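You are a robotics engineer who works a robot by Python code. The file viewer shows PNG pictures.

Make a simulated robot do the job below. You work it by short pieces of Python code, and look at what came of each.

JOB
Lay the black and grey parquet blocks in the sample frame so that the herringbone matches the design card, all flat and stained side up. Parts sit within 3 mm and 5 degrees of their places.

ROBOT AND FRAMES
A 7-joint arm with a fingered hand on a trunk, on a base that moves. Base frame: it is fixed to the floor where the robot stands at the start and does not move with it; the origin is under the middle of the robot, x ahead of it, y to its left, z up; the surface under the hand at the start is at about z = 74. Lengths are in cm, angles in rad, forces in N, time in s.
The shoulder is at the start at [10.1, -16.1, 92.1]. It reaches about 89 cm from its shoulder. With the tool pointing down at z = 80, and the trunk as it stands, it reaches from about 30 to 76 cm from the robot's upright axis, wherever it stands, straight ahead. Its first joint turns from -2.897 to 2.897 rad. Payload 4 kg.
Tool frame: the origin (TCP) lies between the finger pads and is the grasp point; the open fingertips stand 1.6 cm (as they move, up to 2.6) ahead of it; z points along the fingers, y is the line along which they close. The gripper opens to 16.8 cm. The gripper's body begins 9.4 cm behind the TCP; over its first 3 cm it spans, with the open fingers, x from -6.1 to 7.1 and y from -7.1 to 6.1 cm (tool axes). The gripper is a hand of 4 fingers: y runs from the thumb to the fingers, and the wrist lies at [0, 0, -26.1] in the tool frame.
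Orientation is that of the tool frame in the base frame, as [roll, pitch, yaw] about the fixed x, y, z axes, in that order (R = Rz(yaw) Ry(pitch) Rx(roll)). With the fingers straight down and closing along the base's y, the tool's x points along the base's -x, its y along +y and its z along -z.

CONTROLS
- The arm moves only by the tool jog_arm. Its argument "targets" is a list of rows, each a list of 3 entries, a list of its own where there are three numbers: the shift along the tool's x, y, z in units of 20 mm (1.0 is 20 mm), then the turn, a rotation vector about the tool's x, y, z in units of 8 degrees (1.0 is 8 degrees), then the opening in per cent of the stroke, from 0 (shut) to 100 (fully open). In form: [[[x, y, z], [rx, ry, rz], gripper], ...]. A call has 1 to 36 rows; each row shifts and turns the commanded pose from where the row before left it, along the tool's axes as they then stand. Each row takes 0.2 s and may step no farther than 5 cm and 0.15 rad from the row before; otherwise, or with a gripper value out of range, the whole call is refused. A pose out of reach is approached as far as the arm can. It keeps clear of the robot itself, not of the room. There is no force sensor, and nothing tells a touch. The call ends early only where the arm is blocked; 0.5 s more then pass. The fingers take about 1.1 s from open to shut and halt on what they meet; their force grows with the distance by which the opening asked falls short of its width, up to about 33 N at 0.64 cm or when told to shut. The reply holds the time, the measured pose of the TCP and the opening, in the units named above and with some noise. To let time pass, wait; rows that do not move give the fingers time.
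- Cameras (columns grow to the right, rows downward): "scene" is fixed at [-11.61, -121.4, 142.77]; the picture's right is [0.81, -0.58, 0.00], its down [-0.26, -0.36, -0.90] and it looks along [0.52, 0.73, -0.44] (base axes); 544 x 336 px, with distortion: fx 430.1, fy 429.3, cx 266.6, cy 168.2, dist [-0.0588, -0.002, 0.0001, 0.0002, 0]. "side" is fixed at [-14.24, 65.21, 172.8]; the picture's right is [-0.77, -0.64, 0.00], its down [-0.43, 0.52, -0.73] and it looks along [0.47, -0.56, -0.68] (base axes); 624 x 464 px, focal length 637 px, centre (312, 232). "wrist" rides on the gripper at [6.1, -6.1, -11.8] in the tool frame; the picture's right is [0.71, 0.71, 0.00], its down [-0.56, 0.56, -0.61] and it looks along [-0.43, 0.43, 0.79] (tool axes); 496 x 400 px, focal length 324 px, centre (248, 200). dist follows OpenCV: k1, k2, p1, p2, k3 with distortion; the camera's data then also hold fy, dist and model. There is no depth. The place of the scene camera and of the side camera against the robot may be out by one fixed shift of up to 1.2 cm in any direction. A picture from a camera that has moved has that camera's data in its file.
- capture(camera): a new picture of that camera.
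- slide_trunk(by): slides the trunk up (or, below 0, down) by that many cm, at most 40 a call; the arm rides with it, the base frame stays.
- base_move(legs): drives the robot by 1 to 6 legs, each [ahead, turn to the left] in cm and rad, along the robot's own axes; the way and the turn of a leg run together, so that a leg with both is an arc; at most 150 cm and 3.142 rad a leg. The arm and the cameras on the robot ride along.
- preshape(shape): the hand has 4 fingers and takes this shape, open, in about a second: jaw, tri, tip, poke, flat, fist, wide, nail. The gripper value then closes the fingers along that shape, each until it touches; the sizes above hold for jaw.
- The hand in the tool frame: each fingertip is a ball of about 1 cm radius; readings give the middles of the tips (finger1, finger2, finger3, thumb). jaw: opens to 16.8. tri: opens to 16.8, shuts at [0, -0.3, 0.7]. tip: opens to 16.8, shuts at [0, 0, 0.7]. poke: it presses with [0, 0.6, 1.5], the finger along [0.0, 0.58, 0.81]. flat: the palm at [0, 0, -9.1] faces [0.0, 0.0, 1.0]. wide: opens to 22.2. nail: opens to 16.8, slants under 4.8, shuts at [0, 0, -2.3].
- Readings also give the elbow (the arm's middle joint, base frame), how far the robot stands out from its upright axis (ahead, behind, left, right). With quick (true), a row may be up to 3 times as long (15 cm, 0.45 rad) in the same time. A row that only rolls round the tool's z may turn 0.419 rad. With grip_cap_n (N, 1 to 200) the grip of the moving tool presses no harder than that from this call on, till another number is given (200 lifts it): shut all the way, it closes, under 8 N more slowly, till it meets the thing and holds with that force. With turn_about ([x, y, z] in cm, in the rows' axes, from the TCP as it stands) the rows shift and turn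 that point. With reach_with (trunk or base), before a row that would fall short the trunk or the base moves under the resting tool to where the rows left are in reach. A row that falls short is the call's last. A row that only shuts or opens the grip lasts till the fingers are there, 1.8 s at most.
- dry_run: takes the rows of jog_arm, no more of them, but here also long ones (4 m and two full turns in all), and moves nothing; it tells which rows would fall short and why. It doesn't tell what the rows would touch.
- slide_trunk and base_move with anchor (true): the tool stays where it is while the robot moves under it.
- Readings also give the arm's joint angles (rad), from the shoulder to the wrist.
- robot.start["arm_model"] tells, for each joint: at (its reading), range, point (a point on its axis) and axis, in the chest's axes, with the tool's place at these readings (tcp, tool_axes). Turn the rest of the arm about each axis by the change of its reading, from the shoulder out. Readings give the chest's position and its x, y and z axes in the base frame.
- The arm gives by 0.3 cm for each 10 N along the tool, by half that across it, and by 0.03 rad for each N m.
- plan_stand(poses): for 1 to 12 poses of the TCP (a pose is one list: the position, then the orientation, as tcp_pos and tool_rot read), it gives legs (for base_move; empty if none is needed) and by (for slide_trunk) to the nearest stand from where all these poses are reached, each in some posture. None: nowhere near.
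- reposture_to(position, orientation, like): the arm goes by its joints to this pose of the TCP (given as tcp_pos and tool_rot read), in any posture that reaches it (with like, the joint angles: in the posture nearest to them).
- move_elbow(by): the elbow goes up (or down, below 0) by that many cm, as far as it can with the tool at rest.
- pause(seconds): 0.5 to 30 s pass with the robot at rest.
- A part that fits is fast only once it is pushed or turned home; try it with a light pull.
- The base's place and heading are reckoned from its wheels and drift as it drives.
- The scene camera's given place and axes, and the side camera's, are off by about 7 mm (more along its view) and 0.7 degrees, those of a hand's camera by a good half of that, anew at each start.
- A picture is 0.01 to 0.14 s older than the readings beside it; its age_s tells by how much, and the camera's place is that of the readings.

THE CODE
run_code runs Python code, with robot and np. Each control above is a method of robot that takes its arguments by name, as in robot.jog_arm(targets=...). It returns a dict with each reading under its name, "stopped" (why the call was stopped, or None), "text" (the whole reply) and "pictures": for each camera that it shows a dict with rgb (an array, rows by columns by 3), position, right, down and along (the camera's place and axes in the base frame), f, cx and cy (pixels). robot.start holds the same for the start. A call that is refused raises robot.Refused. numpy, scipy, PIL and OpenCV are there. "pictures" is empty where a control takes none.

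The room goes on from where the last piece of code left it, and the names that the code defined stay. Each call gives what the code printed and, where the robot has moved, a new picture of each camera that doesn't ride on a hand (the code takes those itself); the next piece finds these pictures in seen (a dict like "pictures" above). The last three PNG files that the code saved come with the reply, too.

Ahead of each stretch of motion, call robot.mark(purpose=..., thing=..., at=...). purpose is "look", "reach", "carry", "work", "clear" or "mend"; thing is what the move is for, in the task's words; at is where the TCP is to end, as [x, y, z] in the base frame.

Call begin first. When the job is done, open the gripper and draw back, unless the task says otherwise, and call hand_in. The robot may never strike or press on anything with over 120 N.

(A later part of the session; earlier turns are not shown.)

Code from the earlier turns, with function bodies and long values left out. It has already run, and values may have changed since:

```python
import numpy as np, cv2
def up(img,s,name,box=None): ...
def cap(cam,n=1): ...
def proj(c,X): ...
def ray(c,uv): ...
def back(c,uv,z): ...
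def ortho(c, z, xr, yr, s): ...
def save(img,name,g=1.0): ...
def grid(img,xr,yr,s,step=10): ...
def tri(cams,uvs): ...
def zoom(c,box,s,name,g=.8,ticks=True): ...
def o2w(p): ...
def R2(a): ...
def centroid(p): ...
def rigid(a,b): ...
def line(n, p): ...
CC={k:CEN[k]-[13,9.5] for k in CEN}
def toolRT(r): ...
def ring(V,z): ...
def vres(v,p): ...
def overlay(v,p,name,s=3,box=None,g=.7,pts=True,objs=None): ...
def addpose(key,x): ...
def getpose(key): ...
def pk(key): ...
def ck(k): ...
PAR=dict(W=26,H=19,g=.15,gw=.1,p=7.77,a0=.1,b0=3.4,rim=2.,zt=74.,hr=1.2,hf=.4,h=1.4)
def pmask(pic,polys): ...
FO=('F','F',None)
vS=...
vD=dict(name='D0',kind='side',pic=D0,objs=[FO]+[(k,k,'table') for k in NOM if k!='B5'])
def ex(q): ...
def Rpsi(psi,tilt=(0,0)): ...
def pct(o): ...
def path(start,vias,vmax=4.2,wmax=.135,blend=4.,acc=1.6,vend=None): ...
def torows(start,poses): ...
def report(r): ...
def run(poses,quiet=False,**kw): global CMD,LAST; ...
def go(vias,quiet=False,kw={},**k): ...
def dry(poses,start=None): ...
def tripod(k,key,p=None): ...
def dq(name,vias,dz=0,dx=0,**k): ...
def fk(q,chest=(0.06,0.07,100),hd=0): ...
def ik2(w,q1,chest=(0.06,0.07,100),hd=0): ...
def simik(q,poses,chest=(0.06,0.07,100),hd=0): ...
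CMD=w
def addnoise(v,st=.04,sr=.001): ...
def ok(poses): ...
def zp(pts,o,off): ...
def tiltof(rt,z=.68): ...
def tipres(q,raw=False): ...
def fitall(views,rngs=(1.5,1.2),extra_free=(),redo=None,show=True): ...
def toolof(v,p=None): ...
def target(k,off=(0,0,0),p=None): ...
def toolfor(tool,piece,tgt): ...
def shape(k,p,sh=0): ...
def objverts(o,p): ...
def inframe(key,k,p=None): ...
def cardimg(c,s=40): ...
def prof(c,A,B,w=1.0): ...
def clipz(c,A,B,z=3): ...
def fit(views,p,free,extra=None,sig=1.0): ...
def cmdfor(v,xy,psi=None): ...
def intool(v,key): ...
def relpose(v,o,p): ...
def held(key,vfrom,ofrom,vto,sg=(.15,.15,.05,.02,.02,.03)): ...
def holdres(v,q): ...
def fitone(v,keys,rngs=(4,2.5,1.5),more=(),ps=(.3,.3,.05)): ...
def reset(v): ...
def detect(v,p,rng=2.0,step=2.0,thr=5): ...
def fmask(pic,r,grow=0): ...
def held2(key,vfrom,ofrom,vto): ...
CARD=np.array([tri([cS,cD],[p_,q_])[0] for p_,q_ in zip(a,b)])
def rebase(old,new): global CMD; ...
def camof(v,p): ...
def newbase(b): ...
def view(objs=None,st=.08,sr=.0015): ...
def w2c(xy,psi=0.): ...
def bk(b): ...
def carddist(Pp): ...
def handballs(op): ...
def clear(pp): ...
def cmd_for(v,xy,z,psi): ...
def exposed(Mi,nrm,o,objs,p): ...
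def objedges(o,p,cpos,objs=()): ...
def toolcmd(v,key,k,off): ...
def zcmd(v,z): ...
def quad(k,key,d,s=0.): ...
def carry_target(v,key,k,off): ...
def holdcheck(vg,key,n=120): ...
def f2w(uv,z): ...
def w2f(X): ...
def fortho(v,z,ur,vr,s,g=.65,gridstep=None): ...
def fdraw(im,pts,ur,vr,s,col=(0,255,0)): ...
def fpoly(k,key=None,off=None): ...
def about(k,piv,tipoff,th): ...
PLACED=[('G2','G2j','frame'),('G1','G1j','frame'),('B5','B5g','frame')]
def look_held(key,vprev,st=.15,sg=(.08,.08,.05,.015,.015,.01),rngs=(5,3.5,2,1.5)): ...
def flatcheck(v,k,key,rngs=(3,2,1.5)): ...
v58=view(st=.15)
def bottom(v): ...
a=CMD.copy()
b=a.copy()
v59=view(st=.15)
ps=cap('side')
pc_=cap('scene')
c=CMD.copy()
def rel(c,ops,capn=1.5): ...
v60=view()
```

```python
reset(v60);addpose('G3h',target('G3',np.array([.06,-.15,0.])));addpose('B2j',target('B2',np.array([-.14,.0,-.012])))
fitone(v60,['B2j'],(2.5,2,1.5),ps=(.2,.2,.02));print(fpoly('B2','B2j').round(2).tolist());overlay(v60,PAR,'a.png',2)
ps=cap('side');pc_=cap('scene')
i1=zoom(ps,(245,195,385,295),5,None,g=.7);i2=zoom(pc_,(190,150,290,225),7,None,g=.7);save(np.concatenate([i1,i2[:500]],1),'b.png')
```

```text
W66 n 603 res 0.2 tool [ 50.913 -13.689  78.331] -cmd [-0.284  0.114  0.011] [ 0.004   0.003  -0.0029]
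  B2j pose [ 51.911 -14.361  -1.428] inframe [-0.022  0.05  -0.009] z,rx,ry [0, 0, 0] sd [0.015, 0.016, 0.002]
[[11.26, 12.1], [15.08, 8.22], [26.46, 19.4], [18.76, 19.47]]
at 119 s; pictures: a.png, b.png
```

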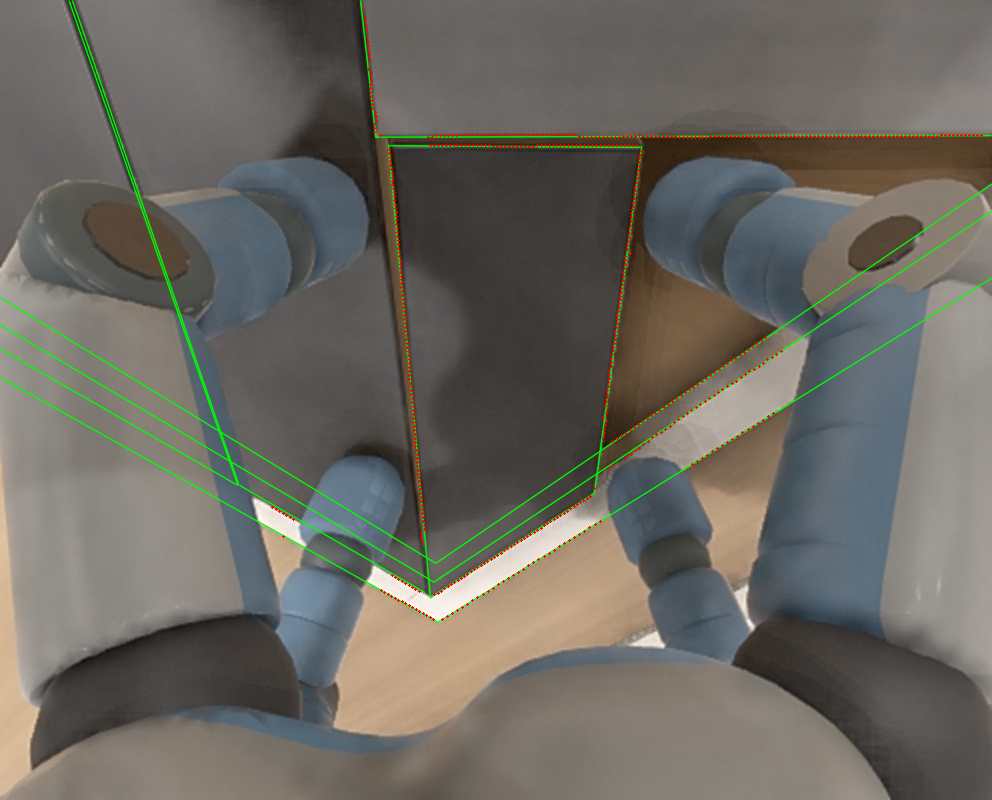

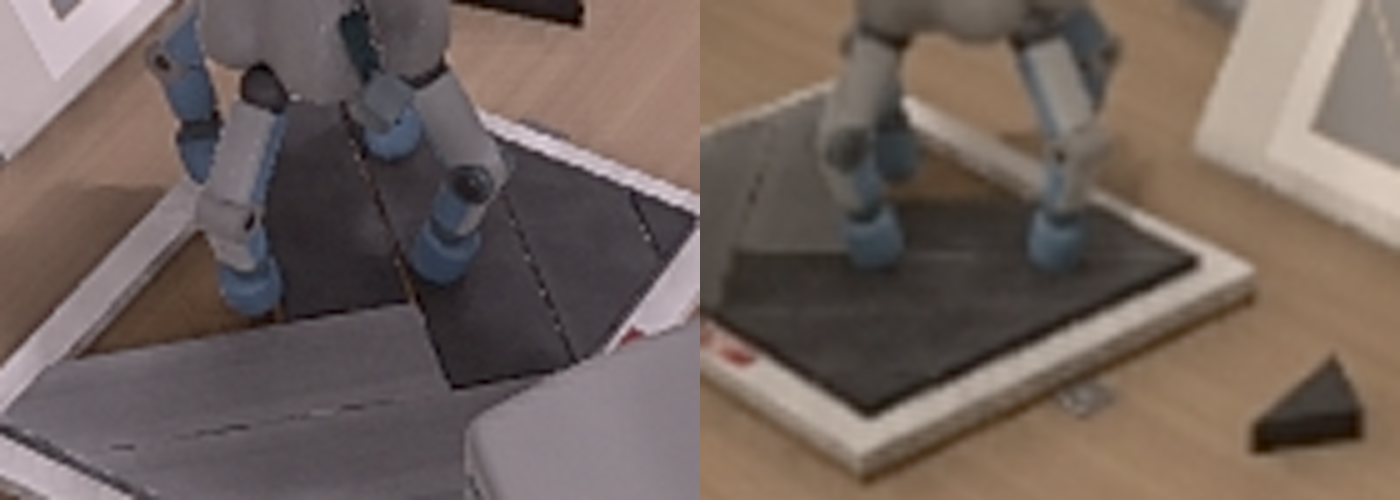

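```python
PLACED.append(('B2','B2j','frame'))
from scipy.optimize import minimize,linprog
V4=fpoly('G4');print(V4.round(2).tolist(),getpose('G4'))
def segd(p,V):
    best=None
    for i in range(len(V)):
        a_,b_=V[i],V[(i+1)%len(V)];e=b_-a_;L=np.linalg.norm(e);t=np.clip((p-a_)@e/L,0,L);q=a_+t*e/L;d=np.linalg.norm(p-q)
        if best is None or d<best[0]:best=(d,i,min(t,L-t),q)
    return best
def rcont(c,ang,V,e=.78):
    d=np.array([np.cos(ang),np.sin(ang)]);r=12.
    for _ in range(60):
        s=segd(c+r*d,V)[0]-e
        if s<1e-4:break
        r-=s
    return r
def minmu(Qs,Ns):
    lo,hi=0,2
    for _ in range(12):
        mu=(lo+hi)/2;cols=[]
        for q,n in zip(Qs,Ns):
            for s in(1,-1):
                f=n+s*mu*np.array([-n[1],n[0]]);cols.append([f[0],f[1],q[0]*f[1]-q[1]*f[0],1])
        r=linprog(np.zeros(len(cols)),A_eq=np.array(cols).T,b_eq=[0,0,0,1])
        if r.status==0:hi=mu
        else:lo=mu
    return hi
for deg in range(0,90,5):
    ph=np.radians(deg);A=ph+np.arange(4)*np.pi/2
    f=lambda c:max(rcont(c,x,V4) for x in A)
    s=minimize(f,[11.,16.],method='Nelder-Mead',options=dict(xatol=.005,fatol=.002));c=s.x
    rs=np.array([rcont(c,x,V4) for x in A]);info=[];Qs=[];Ns=[]
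    for x,r in zip(A,rs):
        p=c+r*np.array([np.cos(x),np.sin(x)]);d,i,mg,q=segd(p,V4);info.append((i,round(float(mg),1)))
        if r>rs.max()-.05:Qs.append(q-c);Ns.append((q-p)/d)
    print(deg,c.round(2),rs.round(2),info,round(minmu(Qs,Ns),2))
```

```text
[[3.88, 19.43], [11.24, 12.06], [15.09, 15.91], [11.57, 19.43]] [79.1205776   1.45131423 -0.78172078]
0 [11.21 15.6 ] [4.6  4.61 4.61 4.32] [(1, 0.0), (3, 0.4), (0, 4.6), (0, 0.0)] 0.21
5 [11.36 15.72] [4.5  4.5  4.5  4.29] [(1, 0.0), (3, 0.6), (0, 5.0), (0, 0.0)] 0.45
10 [11.25 15.96] [4.23 4.32 4.32 4.32] [(2, 0.3), (3, 1.1), (0, 5.2), (1, 0.3)] 0.37
15 [11.24 16.13] [3.86 4.22 4.22 4.22] [(2, 0.9), (3, 1.4), (0, 5.0), (1, 0.8)] 0.26
20 [11.24 16.3 ] [3.56 4.16 4.17 4.17] [(2, 1.5), (3, 1.8), (0, 4.8), (1, 1.2)] 0.15
25 [11.24 16.46] [3.32 4.14 4.14 4.14] [(2, 2.0), (3, 2.1), (0, 4.5), (1, 1.7)] 0.03
30 [11.25 16.62] [3.1  4.15 4.15 4.14] [(2, 2.4), (3, 2.4), (0, 4.3), (1, 2.2)] 0.08
35 [11.25 16.78] [2.93 4.18 4.18 4.18] [(2, 2.2), (3, 2.7), (0, 4.1), (1, 2.6)] 0.19
40 [11.24 16.95] [2.78 4.25 4.25 4.25] [(2, 1.8), (3, 3.1), (0, 3.8), (1, 2.4)] 0.3
45 [11.24 17.12] [2.64 4.36 4.36 4.36] [(2, 1.4), (3, 3.4), (0, 3.6), (1, 1.9)] 0.42
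50 [11.24 17.31] [2.52 4.51 4.51 4.51] [(2, 1.0), (3, 3.8), (0, 3.3), (1, 1.3)] 0.54
55 [11.24 17.51] [2.4  4.7  4.71 4.71] [(2, 0.7), (3, 3.5), (0, 3.0), (1, 0.8)] 0.68
60 [11.25 17.73] [2.29 4.96 4.96 4.96] [(2, 0.4), (3, 3.1), (0, 2.7), (1, 0.1)] 0.83
65 [11.14 18.  ] [2.23 5.22 5.22 5.22] [(2, 0.0), (3, 2.5), (0, 2.5), (1, 0.0)] 0.54
70 [ 9.56 15.58] [4.92 4.92 2.29 4.92] [(3, 0.3), (0, 2.3), (0, 2.7), (1, 2.1)] 0.37
75 [11.71 14.12] [5.13 5.13 2.88 2.21] [(2, 1.3), (0, 4.9), (0, 0.0), (1, 2.6)] 0.35
80 [11.7  14.58] [5.03 5.03 3.34 2.73] [(2, 0.6), (0, 4.8), (0, 0.0), (1, 1.8)] 0.23
85 [10.84 15.58] [4.65 4.64 3.89 4.64] [(3, 0.3), (0, 4.1), (0, 0.3), (1, 0.3)] 0.09
at 119 s; pictures: none, as the robot has not moved
```

```python
def g4grip(key):
    x=getpose(key);loc=np.array([11.24,16.49])-(CC['G4']+[PAR['W']/2,PAR['H']/2]);return x[:2]+R2(x[2])@loc,x[2]+np.radians(116)
cG4,psiG4=g4grip('G4');g=w2c(cG4,psiG4);print(cG4,psiG4,g)
print(np.round(handballs(8.6),1).tolist())
b=np.r_[g[:2],76.3,g[2],8.6,0,0];h=b.copy();h[2]=81.5;h[:2]+=[-1.2,1.2]
clear([b]);clear([h])
a=CMD.copy();p1=a.copy();p1[2]=82;p2=np.r_[63,1.5,83,1.45,8.8,0,0]
pp=list(path(a,[p1,p2,h]));print(len(pp));clear(pp);print(ok(pp+[b]))
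print(CARD)
zoom(ps,(130,90,300,260),5.5,'a.png',g=.7);zoom(pc_,(240,80,420,230),5.5,'b.png',g=.7);
```

```text
[80.03096239  0.6196614 ] 1.2428611572409944 [80.2441185   0.58438856  1.24124676]
[[5.5, 0.0, 0.7, 1.2], [6.3, 0.0, -2.4, 1.2], [7.4, 0.0, -5.5, 1.8], [5.6, 0.0, -8.3, 1.6], [3.9, 0.0, -11.8, 2.5], [0.0, 5.5, 0.7, 1.2], [0.0, 6.3, -2.4, 1.2], [0.0, 7.4, -5.5, 1.8], [0.0, 5.6, -8.3, 1.6], [0.0, 3.9, -11.8, 2.5], [-5.5, 0.0, 0.7, 1.2], [-6.3, 0.0, -2.4, 1.2], [-7.4, 0.0, -5.5, 1.8], [-5.6, 0.0, -8.3, 1.6], [-3.9, 0.0, -11.8, 2.5], [0.0, -5.5, 0.7, 1.2], [0.0, -6.3, -2.4, 1.2], [0.0, -7.4, -5.5, 1.8], [0.0, -5.6, -8.3, 1.6], [0.0, -3.9, -11.8, 2.5], [0.0, 0.0, -14.0, 4.8], [0.0, 0.0, -19.0, 3.8], [0.0, 0.0, -26.0, 6.2], [6.6, -6.6, -12.8, 2.0], [5.0, -5.0, -15.0, 1.8]]
card clearance (np.float64(1.8), 0, [0.0, 0.0, -26.0, 6.2]) table back edge -1.3
card clearance (np.float64(2.1), 0, [-7.4, 0.0, -5.5, 1.8]) table back edge -0.3
12
card clearance (np.float64(1.1), 9, [-7.4, 0.0, -5.5, 1.8]) table back edge -0.3
True
[[ 81.17932977  -7.09937941 100.22604919]
 [ 87.245472   -48.68659538 100.31338587]
 [ 72.33132896 -50.98775221  74.27831589]
 [ 66.46089375  -9.36023176  74.15747642]]
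at 119 s; pictures: scene, side, a.png, b.png
```

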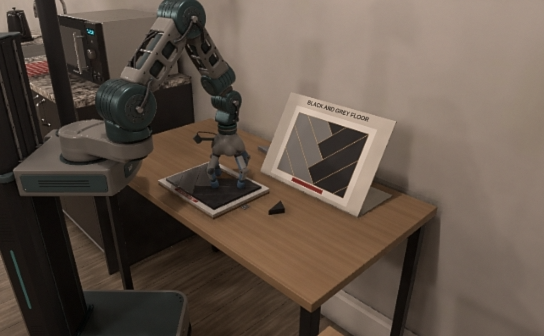

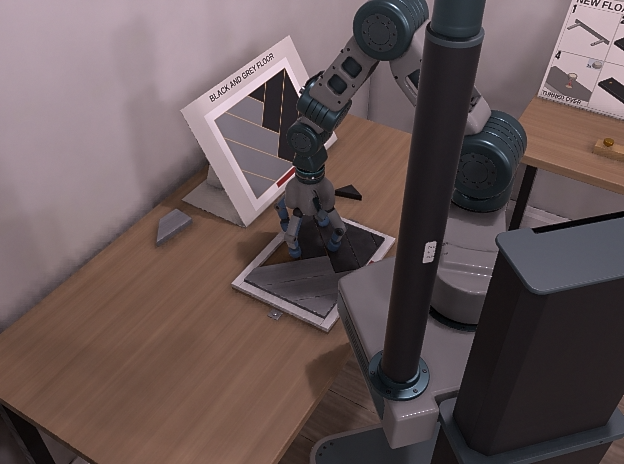

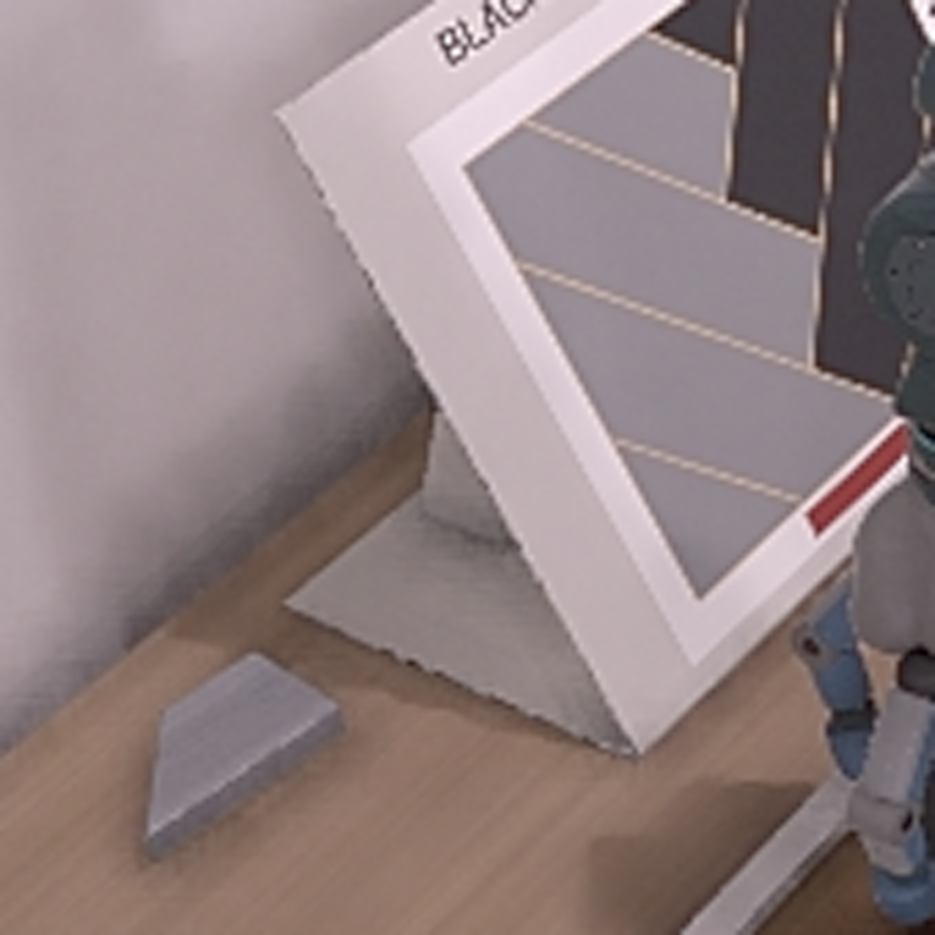

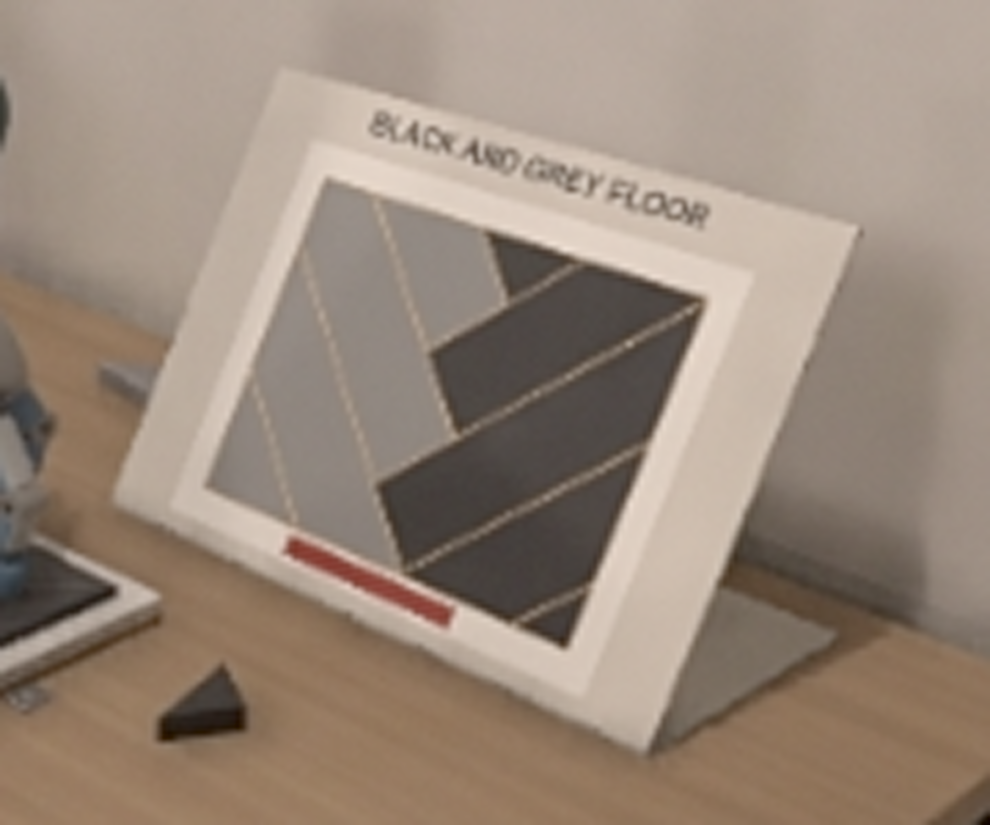

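```python
zoom(pc_,(290,190,500,336),4.6,'a.png',g=.55);zoom(ps,(330,0,560,260),3.6,'b.png',g=.6)
print([n for n in ['ray','unproj','backproj','onplane','proj','hit','tri'] if n in globals()])
```

```text
['ray', 'proj', 'tri']
at 119 s; pictures: a.png, b.png
```

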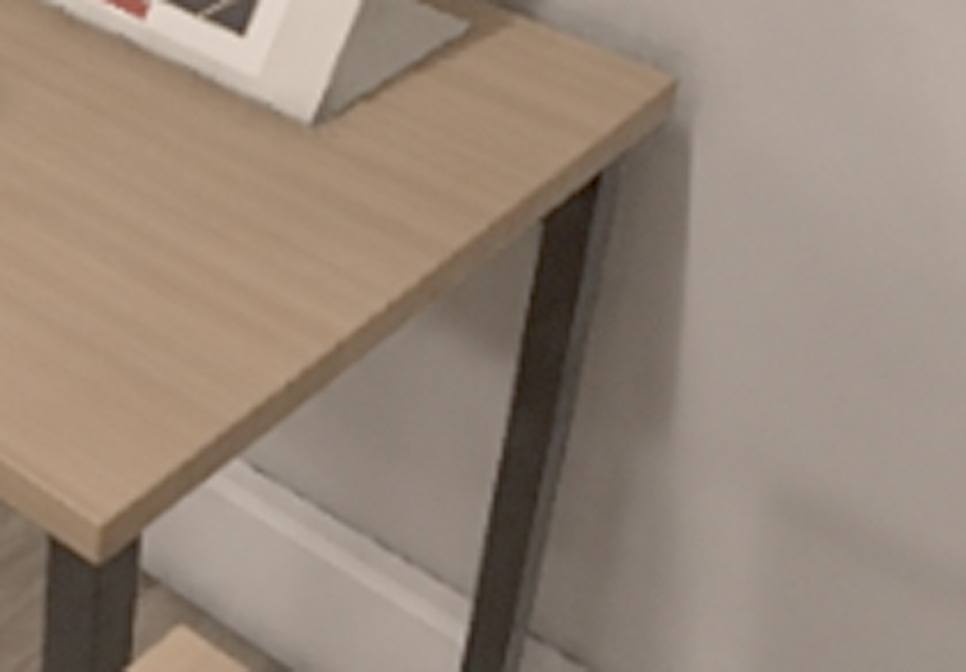

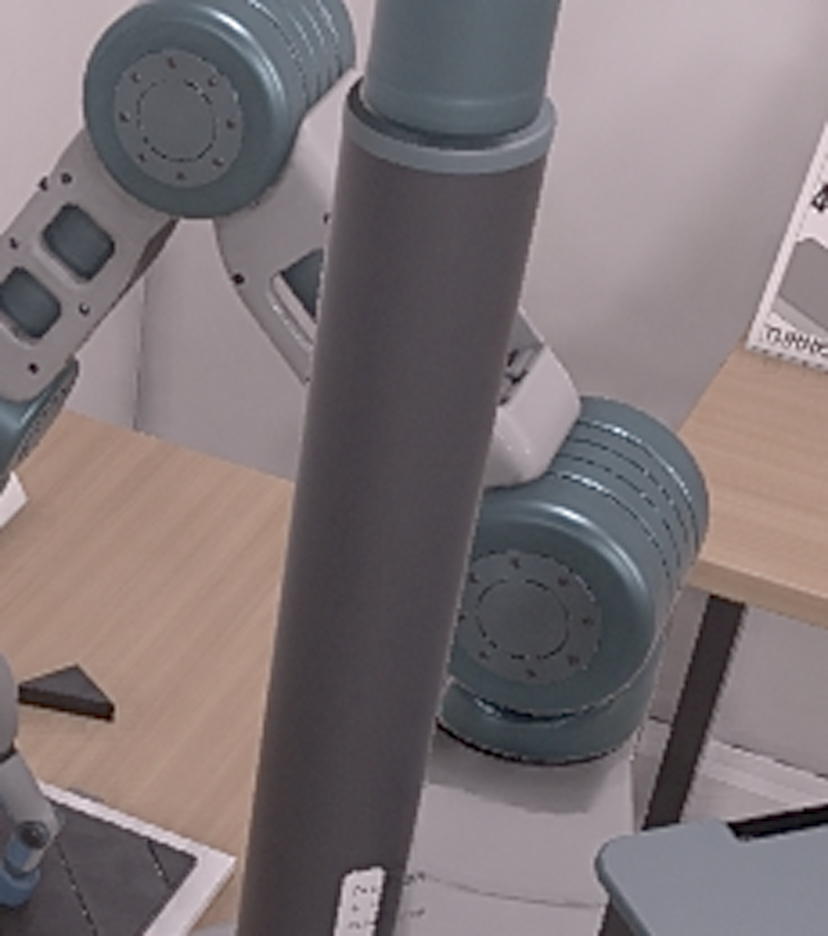

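```python
cS=camof(vS,PAR);cD=camof(vD,PAR);nrm=np.array([np.cos(.153),np.sin(.153)])
def onz(c,uv,z):
    d=np.asarray(ray(c,np.array(uv,float))).reshape(-1)[-3:];return c['position']+d*(z-c['position'][2])/d[2]
def px(x,y):return [290+x/4.6,190+y/4.6]
for nm,p_,z in [('foot',px(145,572),0),('foot',px(290,668),0),('table corner',px(677,80),73.9),('table edge',px(520,14),73.9)]:
    X=onz(cS,p_,z);print(nm,X.round(1),'beyond table edge',((X[:2]-[96.8,-61.1])@nrm).round(1))
def onwall(c,uv,off):
    d=np.asarray(ray(c,np.array(uv,float))).reshape(-1)[-3:];t=(off+(np.array([96.8,-61.1])-c['position'][:2])@nrm)/(d[:2]@nrm);return c['position']+t*d
for off in (0,2,4,6):print(off,[onwall(cS,px(*p_),off)[2].round(1) for p_ in [(215,487),(245,458),(470,602)]])
# side camera: edges of the table near the grey block
for p_ in [(130+5/5.5,90+755/5.5),(130+160/5.5,90+632/5.5),(130+420/5.5,90+410/5.5)]:
    X=onz(cD,p_,73.9);print(X.round(1),((X[:2]-[96.8,-61.1])@nrm).round(1))
```

```text
foot [ 91.4 -20.4   0. ] beyond table edge 0.8
foot [ 94.1 -37.3   0. ] beyond table edge 1.0
table corner [ 96.8 -61.1  73.9] beyond table edge 0.0
table edge [ 95.5 -49.   73.9] beyond table edge 0.6
0 [np.float64(16.4), np.float64(21.6), np.float64(20.8)]
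2 [np.float64(14.2), np.float64(19.5), np.float64(18.7)]
4 [np.float64(12.1), np.float64(17.5), np.float64(16.6)]
6 [np.float64(9.9), np.float64(15.4), np.float64(14.5)]
[86.8  7.5 73.9] 0.5
[88.  -1.9 73.9] 0.4
[ 91.3 -20.3  73.9] 0.7
at 119 s; pictures: none, as the robot has not moved
```

```python
zoom(ps,(480,170,624,290),6,'a.png',g=.55)
def g4grip(key,deg=23):
    x=getpose(key);loc=np.array([11.24,16.30+(deg-20)*.032])-(CC['G4']+[PAR['W']/2,PAR['H']/2]);return x[:2]+R2(x[2])@loc,x[2]+np.radians(90+deg)
cG4,psiG4=g4grip('G4');g=w2c(cG4,psiG4);print(cG4,psiG4,g)
b=np.r_[g[:2],76.3,g[2],8.0,0,0];h=b.copy();h[2]=81.5;h[:2]+=[-2.0,2.0]
clear([b]);clear([h]);clear([(b+h)/2])
a=CMD.copy();p1=a.copy();p1[2]=82;p2=np.r_[65,3.0,83,1.40,8.4,0,0]
pp=list(path(a,[p1,p2,h]));print(len(pp));clear(pp);print(ok(pp+[b]))
```

```text
[79.96473923  0.55294938] 1.1905012796811647 [80.17778773  0.51778354  1.18888688]
card clearance (np.float64(1.8), 0, [0.0, 0.0, -26.0, 6.2]) table back edge -1.0
card clearance (np.float64(2.5), 0, [-7.3, 0.0, -5.4, 1.8]) table back edge 0.7
card clearance (np.float64(3.1), 0, [-7.3, 0.0, -5.4, 1.8]) table back edge -0.1
12
card clearance (np.float64(2.3), 9, [-7.3, 0.0, -5.4, 1.8]) table back edge 0.7
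True
at 119 s; pictures: scene, side, a.png
```

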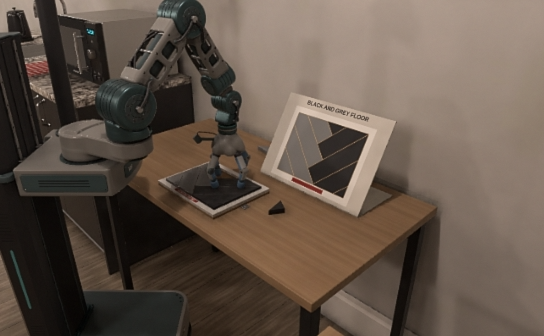

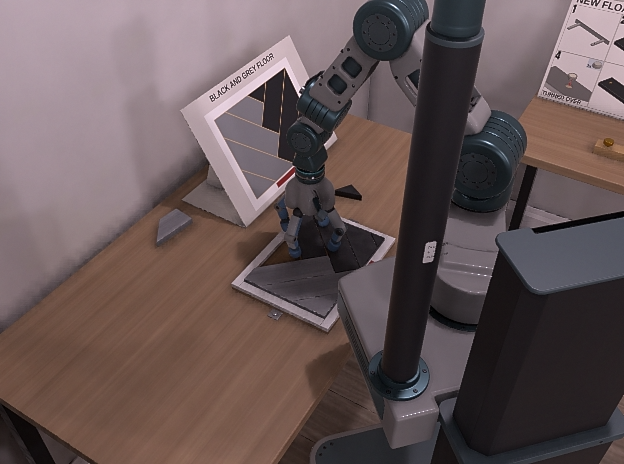

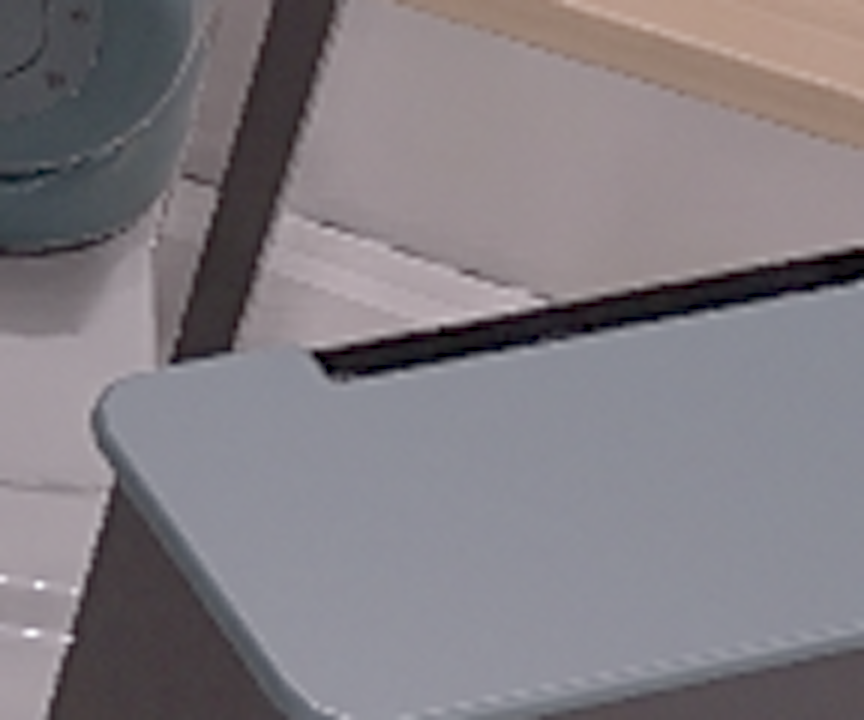

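```python
robot.mark(purpose='reach',thing='small grey block',at=list(b[:3]))
run(pp,grip_cap_n=6)
v61=view();addpose('G4a',getpose('G4'));v61['objs']=[('G4','G4a','table')];fitone(v61,['G4a'],(10,6,4,2.5,1.5));overlay(v61,PAR,'a.png',2)
zoom(cap('side'),(100,20,320,260),4,'b.png',g=.7);
```

```text
t 121.9 stopped None tcp [78.18  2.5  81.41] psi 1.1890 err [ 0.   -0.02 -0.09] [ 0.0046 -0.003  -0.0001] open 8.04 
 tips [[4.97, 0.02, 0.71], [-0.05, 4.92, 0.71], [-5.02, 0.07, 0.63], [0.02, -4.93, 0.7]] 
 q [-0.339, -0.518, 1.164, 0.864, 0.002, 1.117, 0.625] chest [6.21, -2.3, 109.89]
W67 n 180 res 0.18 tool [78.144  2.453 81.665] -cmd [-0.034 -0.065  0.165] [ 0.0035 -0.0042 -0.002 ]
  G4a pose [79.45   1.121 -0.786] inframe [-3.334 27.725  0.633] z,rx,ry [0, 0, 0] sd [0.086, 0.088, 0.005]
at 122 s; pictures: scene, side, a.png, b.png
```

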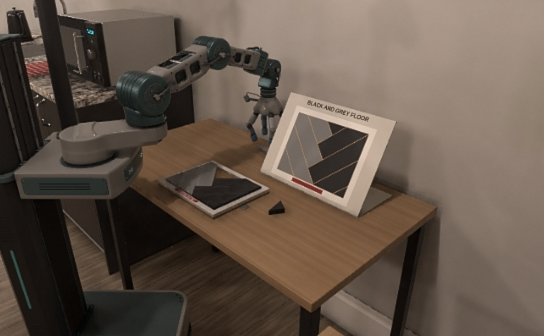

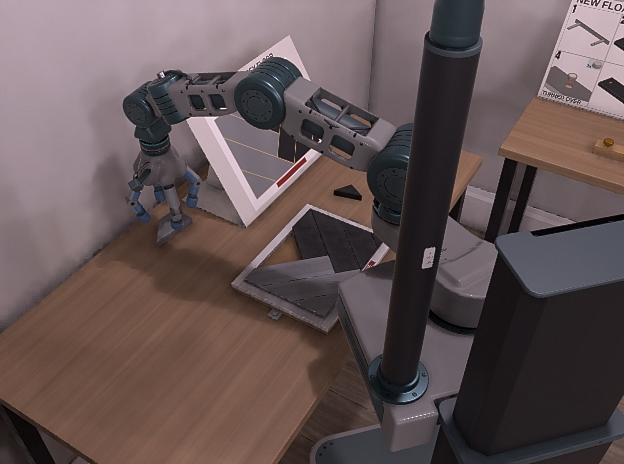

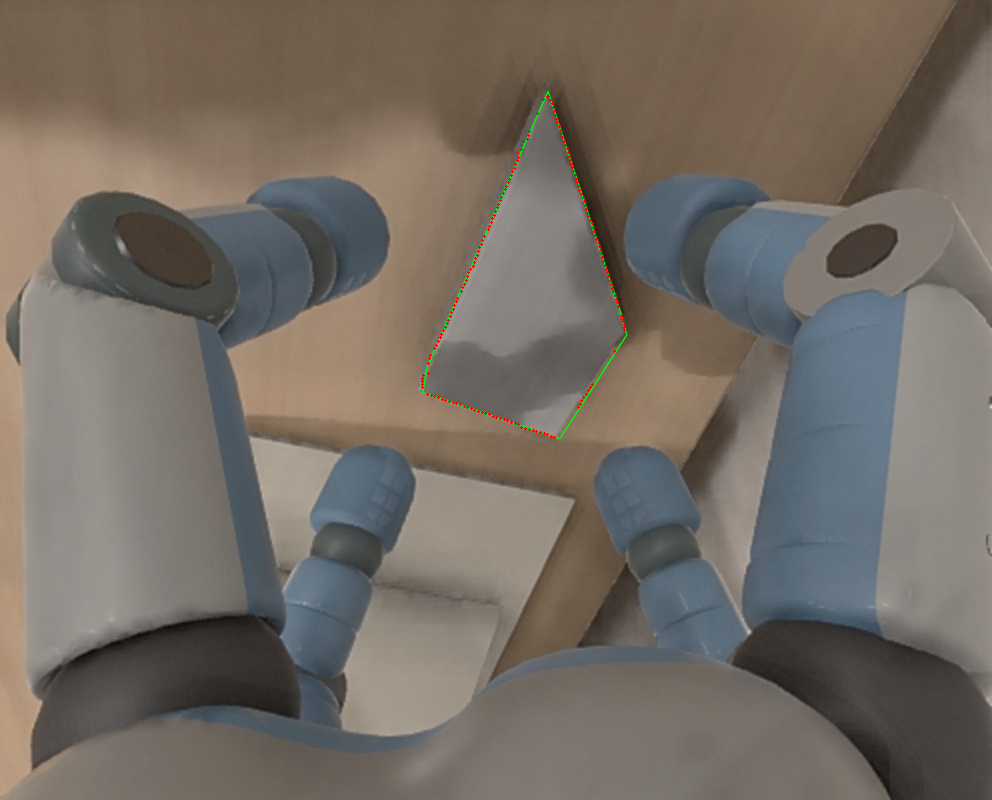

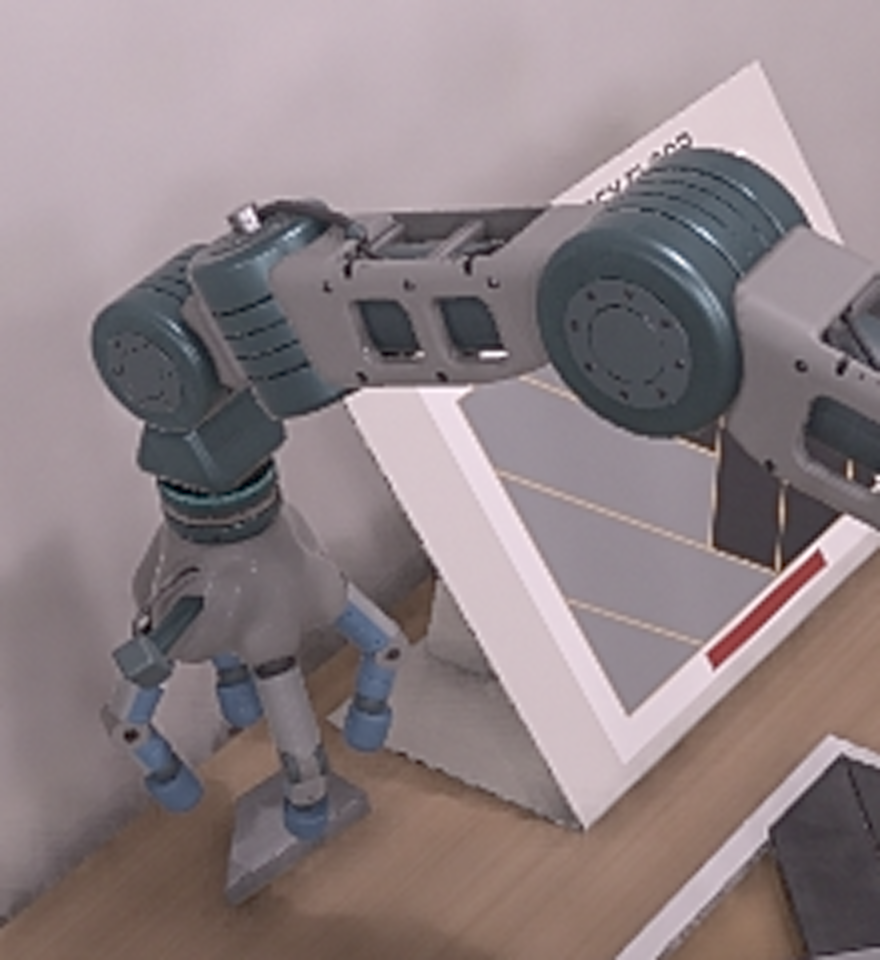

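```python
reset(v61);x=getpose('G4a');R,t=toolof(v61);sh=R[:2,:2]@np.array([-.707,-.707])*.15
addpose('G4a',x+np.r_[sh,0]);fitone(v61,['G4a'],(2.5,2,1.5));overlay(v61,PAR,'a.png',5,box=(190,30,340,230));zoom(v61['pic'],(190,30,340,230),5,'b.png',g=.7);
```

```text
W67 n 191 res 0.31 tool [78.16   2.425 81.678] -cmd [-0.018 -0.093  0.178] [ 0.0032 -0.0043 -0.002 ]
  G4a pose [79.455  1.085 -0.789] inframe [-3.297 27.725  0.63 ] z,rx,ry [0, 0, 0] sd [0.086, 0.089, 0.005]
at 122 s; pictures: a.png, b.png
```

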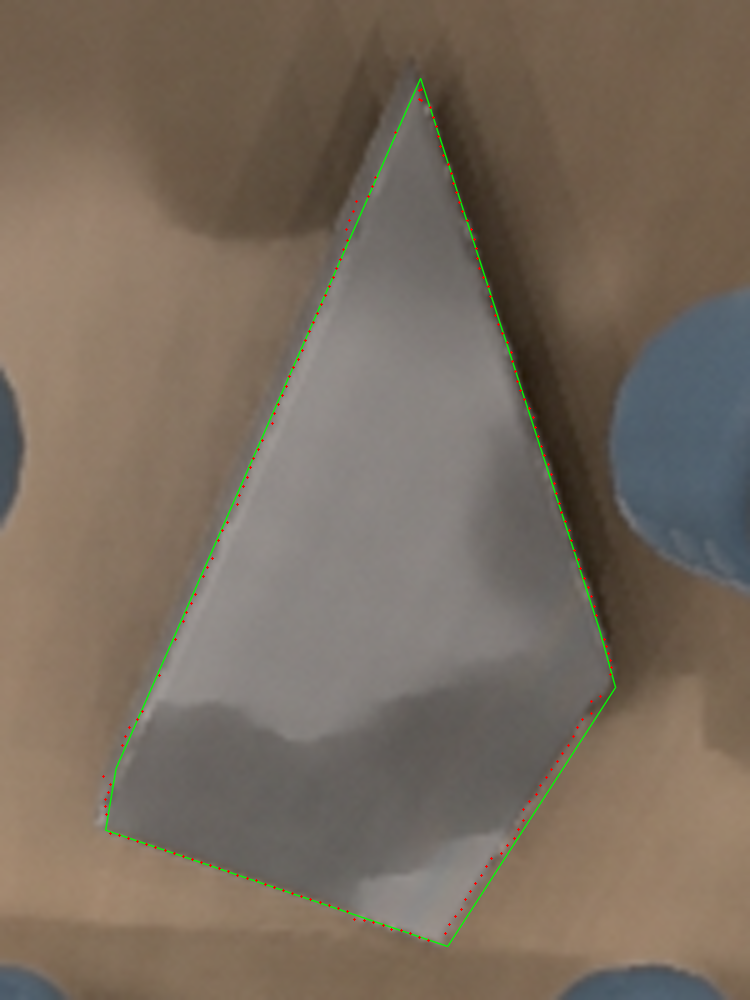

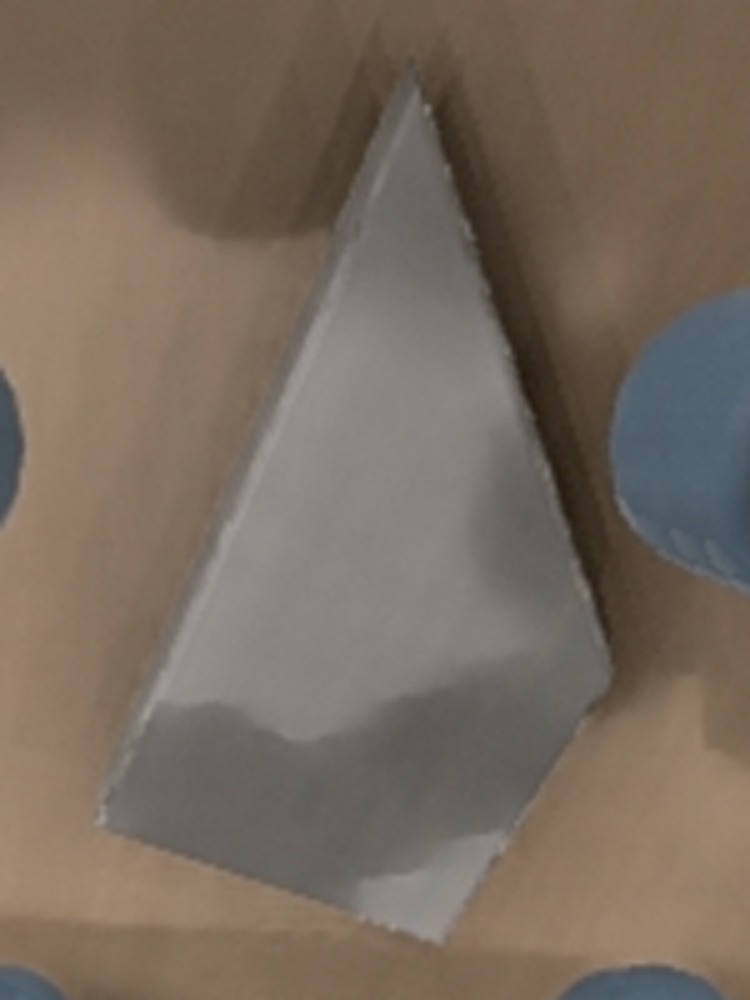

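```python
def chromafit(v,keys,rngs=(4,2.5,1.5),**kw):
    p0=v['pic'];im=p0['rgb'].astype(np.float32);s=(im[...,0]-im[...,2])/(im.sum(-1)/3+8);q=dict(p0);q['rgb']=np.repeat(np.clip(60+400*s,0,255)[...,None],3,-1).astype(np.float32)
    keep={k:v[k] for k in v if k not in('pic',)};v['pic']=q
    try:fitone(v,keys,rngs,**kw)
    finally:v['pic']=p0
print([k for k in v61])
reset(v61);chromafit(v61,['G4a']);overlay(v61,PAR,'a.png',5,box=(190,30,340,230))
```

```text
['name', 'kind', 'pic', 'mask', 'sep', 'nmax', 'objs', 'cmd', 'rd', 'base', 'det', 'rays']
W67 n 212 res 0.28 tool [78.18   2.419 81.486] -cmd [ 0.003 -0.099 -0.014] [ 0.0037 -0.0037 -0.002 ]
  G4a pose [79.276  1.319 -0.782] inframe [-3.556 27.583  0.637] z,rx,ry [0, 0, 0] sd [0.085, 0.087, 0.004]
at 122 s; pictures: a.png
```

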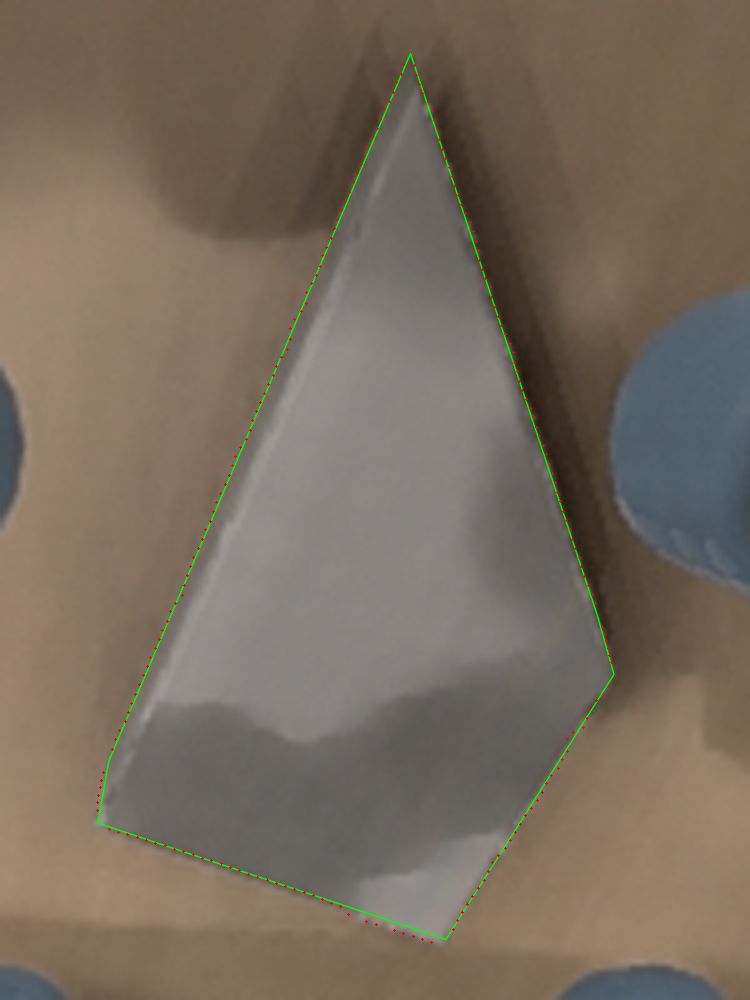

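```python
cG4,psiG4=g4grip('G4a');g=cmd_for(v61,cG4,76.27,psiG4);g[2]=76.27;print(g)
b=np.r_[g,8.0,0,0];m=b.copy();m[2]=78.6
clear([m,b]);go([m,b],vmax=2.2)
v62=view();addpose('G4b',getpose('G4a'));v62['objs']=[('G4','G4b','table')];chromafit(v62,['G4b'],(6,4,2.5,1.5));overlay(v62,PAR,'a.png',2)
print(intool(v62,'G4b').round(2));R,t=toolof(v62);print(g4grip('G4b'),t)
```

```text
[80.1143769   0.516515   76.27        1.18828462]
card clearance (np.float64(1.8), 1, [0.0, 0.0, -26.0, 6.2]) table back edge -0.9
t 123.4 stopped None tcp [79.92  0.74 76.13] psi 1.1890 err [-0.19  0.22 -0.14] [ 0.0026 -0.003  -0.0007] open 7.99 
 tips [[4.88, 0.05, 0.68], [-0.05, 4.92, 0.71], [-4.87, -0.03, 0.65], [0.02, -4.93, 0.7]] 
 q [-0.421, -0.374, 1.349, 0.696, 0.003, 1.1, 0.56] chest [6.22, -2.29, 109.9]
W68 n 275 res 0.27 tool [79.839  0.674 76.09 ] -cmd [-0.275  0.158 -0.18 ] [ 0.0023 -0.003  -0.0053]
  G4b pose [79.145  1.391 -0.782] inframe [-3.646 27.464  0.637] z,rx,ry [0, 0, 0] sd [0.081, 0.082, 0.002]
[[ 5.58 -5.36  2.17]
 [-4.09 -1.49  2.19]
 [-2.07  3.56  2.17]
 [ 2.55  1.71  2.16]]
(array([79.98921667,  0.49206802]), np.float64(1.190342286506349)) [79.83945898  0.67425952 76.08984218]
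at 123 s; pictures: scene, side, a.png
```

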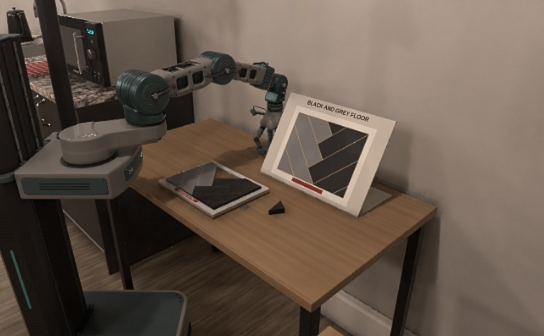

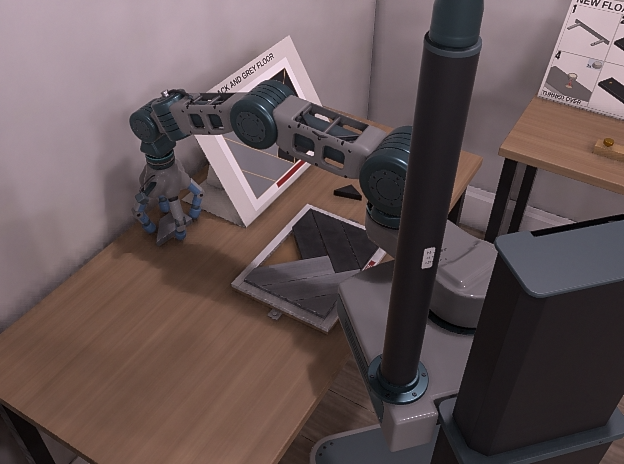

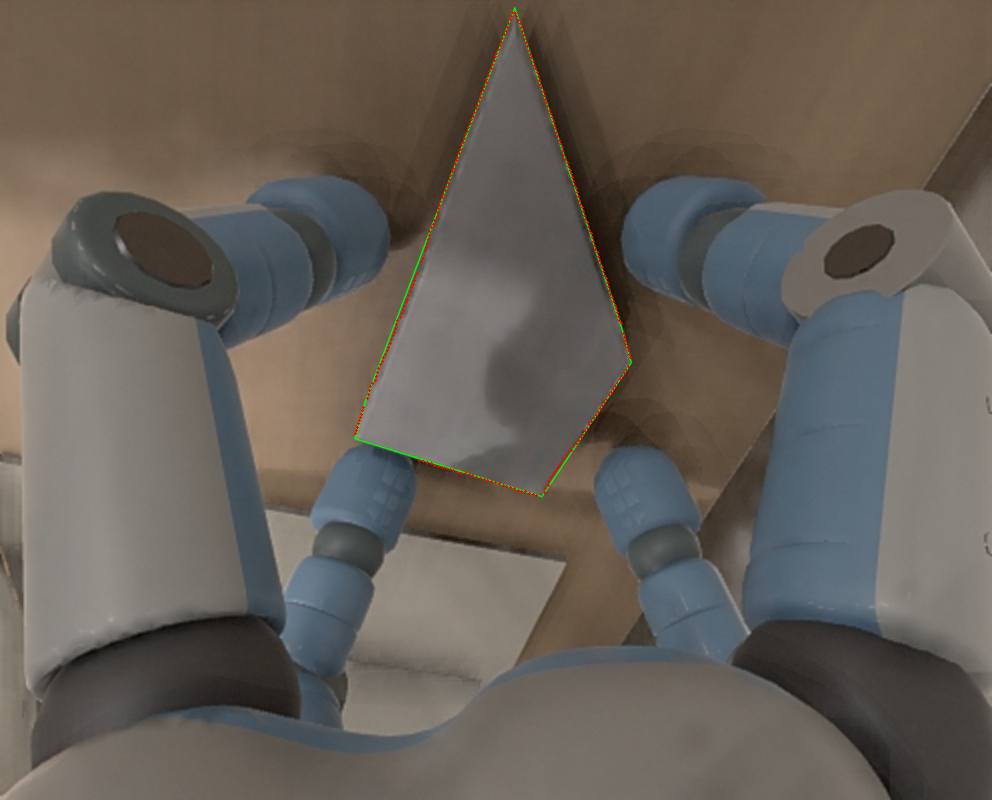

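```python
b=CMD.copy();b[:3]+=[.14,-.17,.2];m=b.copy();m[4]=7.3;b[4]=5.2
run([m,b],grip_cap_n=6)
v63=view();addpose('G4c',getpose('G4b'));v63['objs']=[('G4','G4c','table')];chromafit(v63,['G4c'],(6,4,2.5,1.5));print(intool(v63,'G4c').round(2))
fitone(v63,['G4c'],(1.5,1.2));overlay(v63,PAR,'a.png',2);print(intool(v63,'G4c').round(2))
```

```text
t 124.5 stopped None tcp [80.01  0.54 76.38] psi 1.1890 err [-0.24  0.19 -0.09] [ 0.0026 -0.003  -0.0007] open 6.35 
 tips [[4.33, 0.01, 0.7], [0.02, 3.6, 0.65], [-4.22, -0.02, 0.71], [0.02, -4.22, 0.63]] 
 q [-0.424, -0.367, 1.349, 0.688, 0.003, 1.107, 0.555] chest [6.23, -2.29, 109.89]
W69 n 207 res 0.16 tool [79.922  0.469 76.233] -cmd [-0.332  0.122 -0.237] [ 0.0008 -0.0056 -0.0044]
  G4c pose [79.1    1.419 -0.785] inframe [-3.681 27.424  0.634] z,rx,ry [0, 0, 0] sd [0.081, 0.082, 0.003]
[[ 5.76 -5.56  2.29]
 [-3.92 -1.71  2.34]
 [-1.9   3.35  2.32]
 [ 2.72  1.51  2.3 ]]
W69 n 204 res 0.15 tool [79.919  0.47  76.263] -cmd [-0.335  0.123 -0.207] [ 0.0007 -0.0057 -0.0044]
  G4c pose [79.1    1.413 -0.785] inframe [-3.675 27.423  0.633] z,rx,ry [0, 0, 0] sd [0.081, 0.082, 0.003]
[[ 5.76 -5.56  2.32]
 [-3.92 -1.71  2.37]
 [-1.91  3.35  2.35]
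 [ 2.71  1.51  2.33]]
at 124 s; pictures: scene, side, a.png
```

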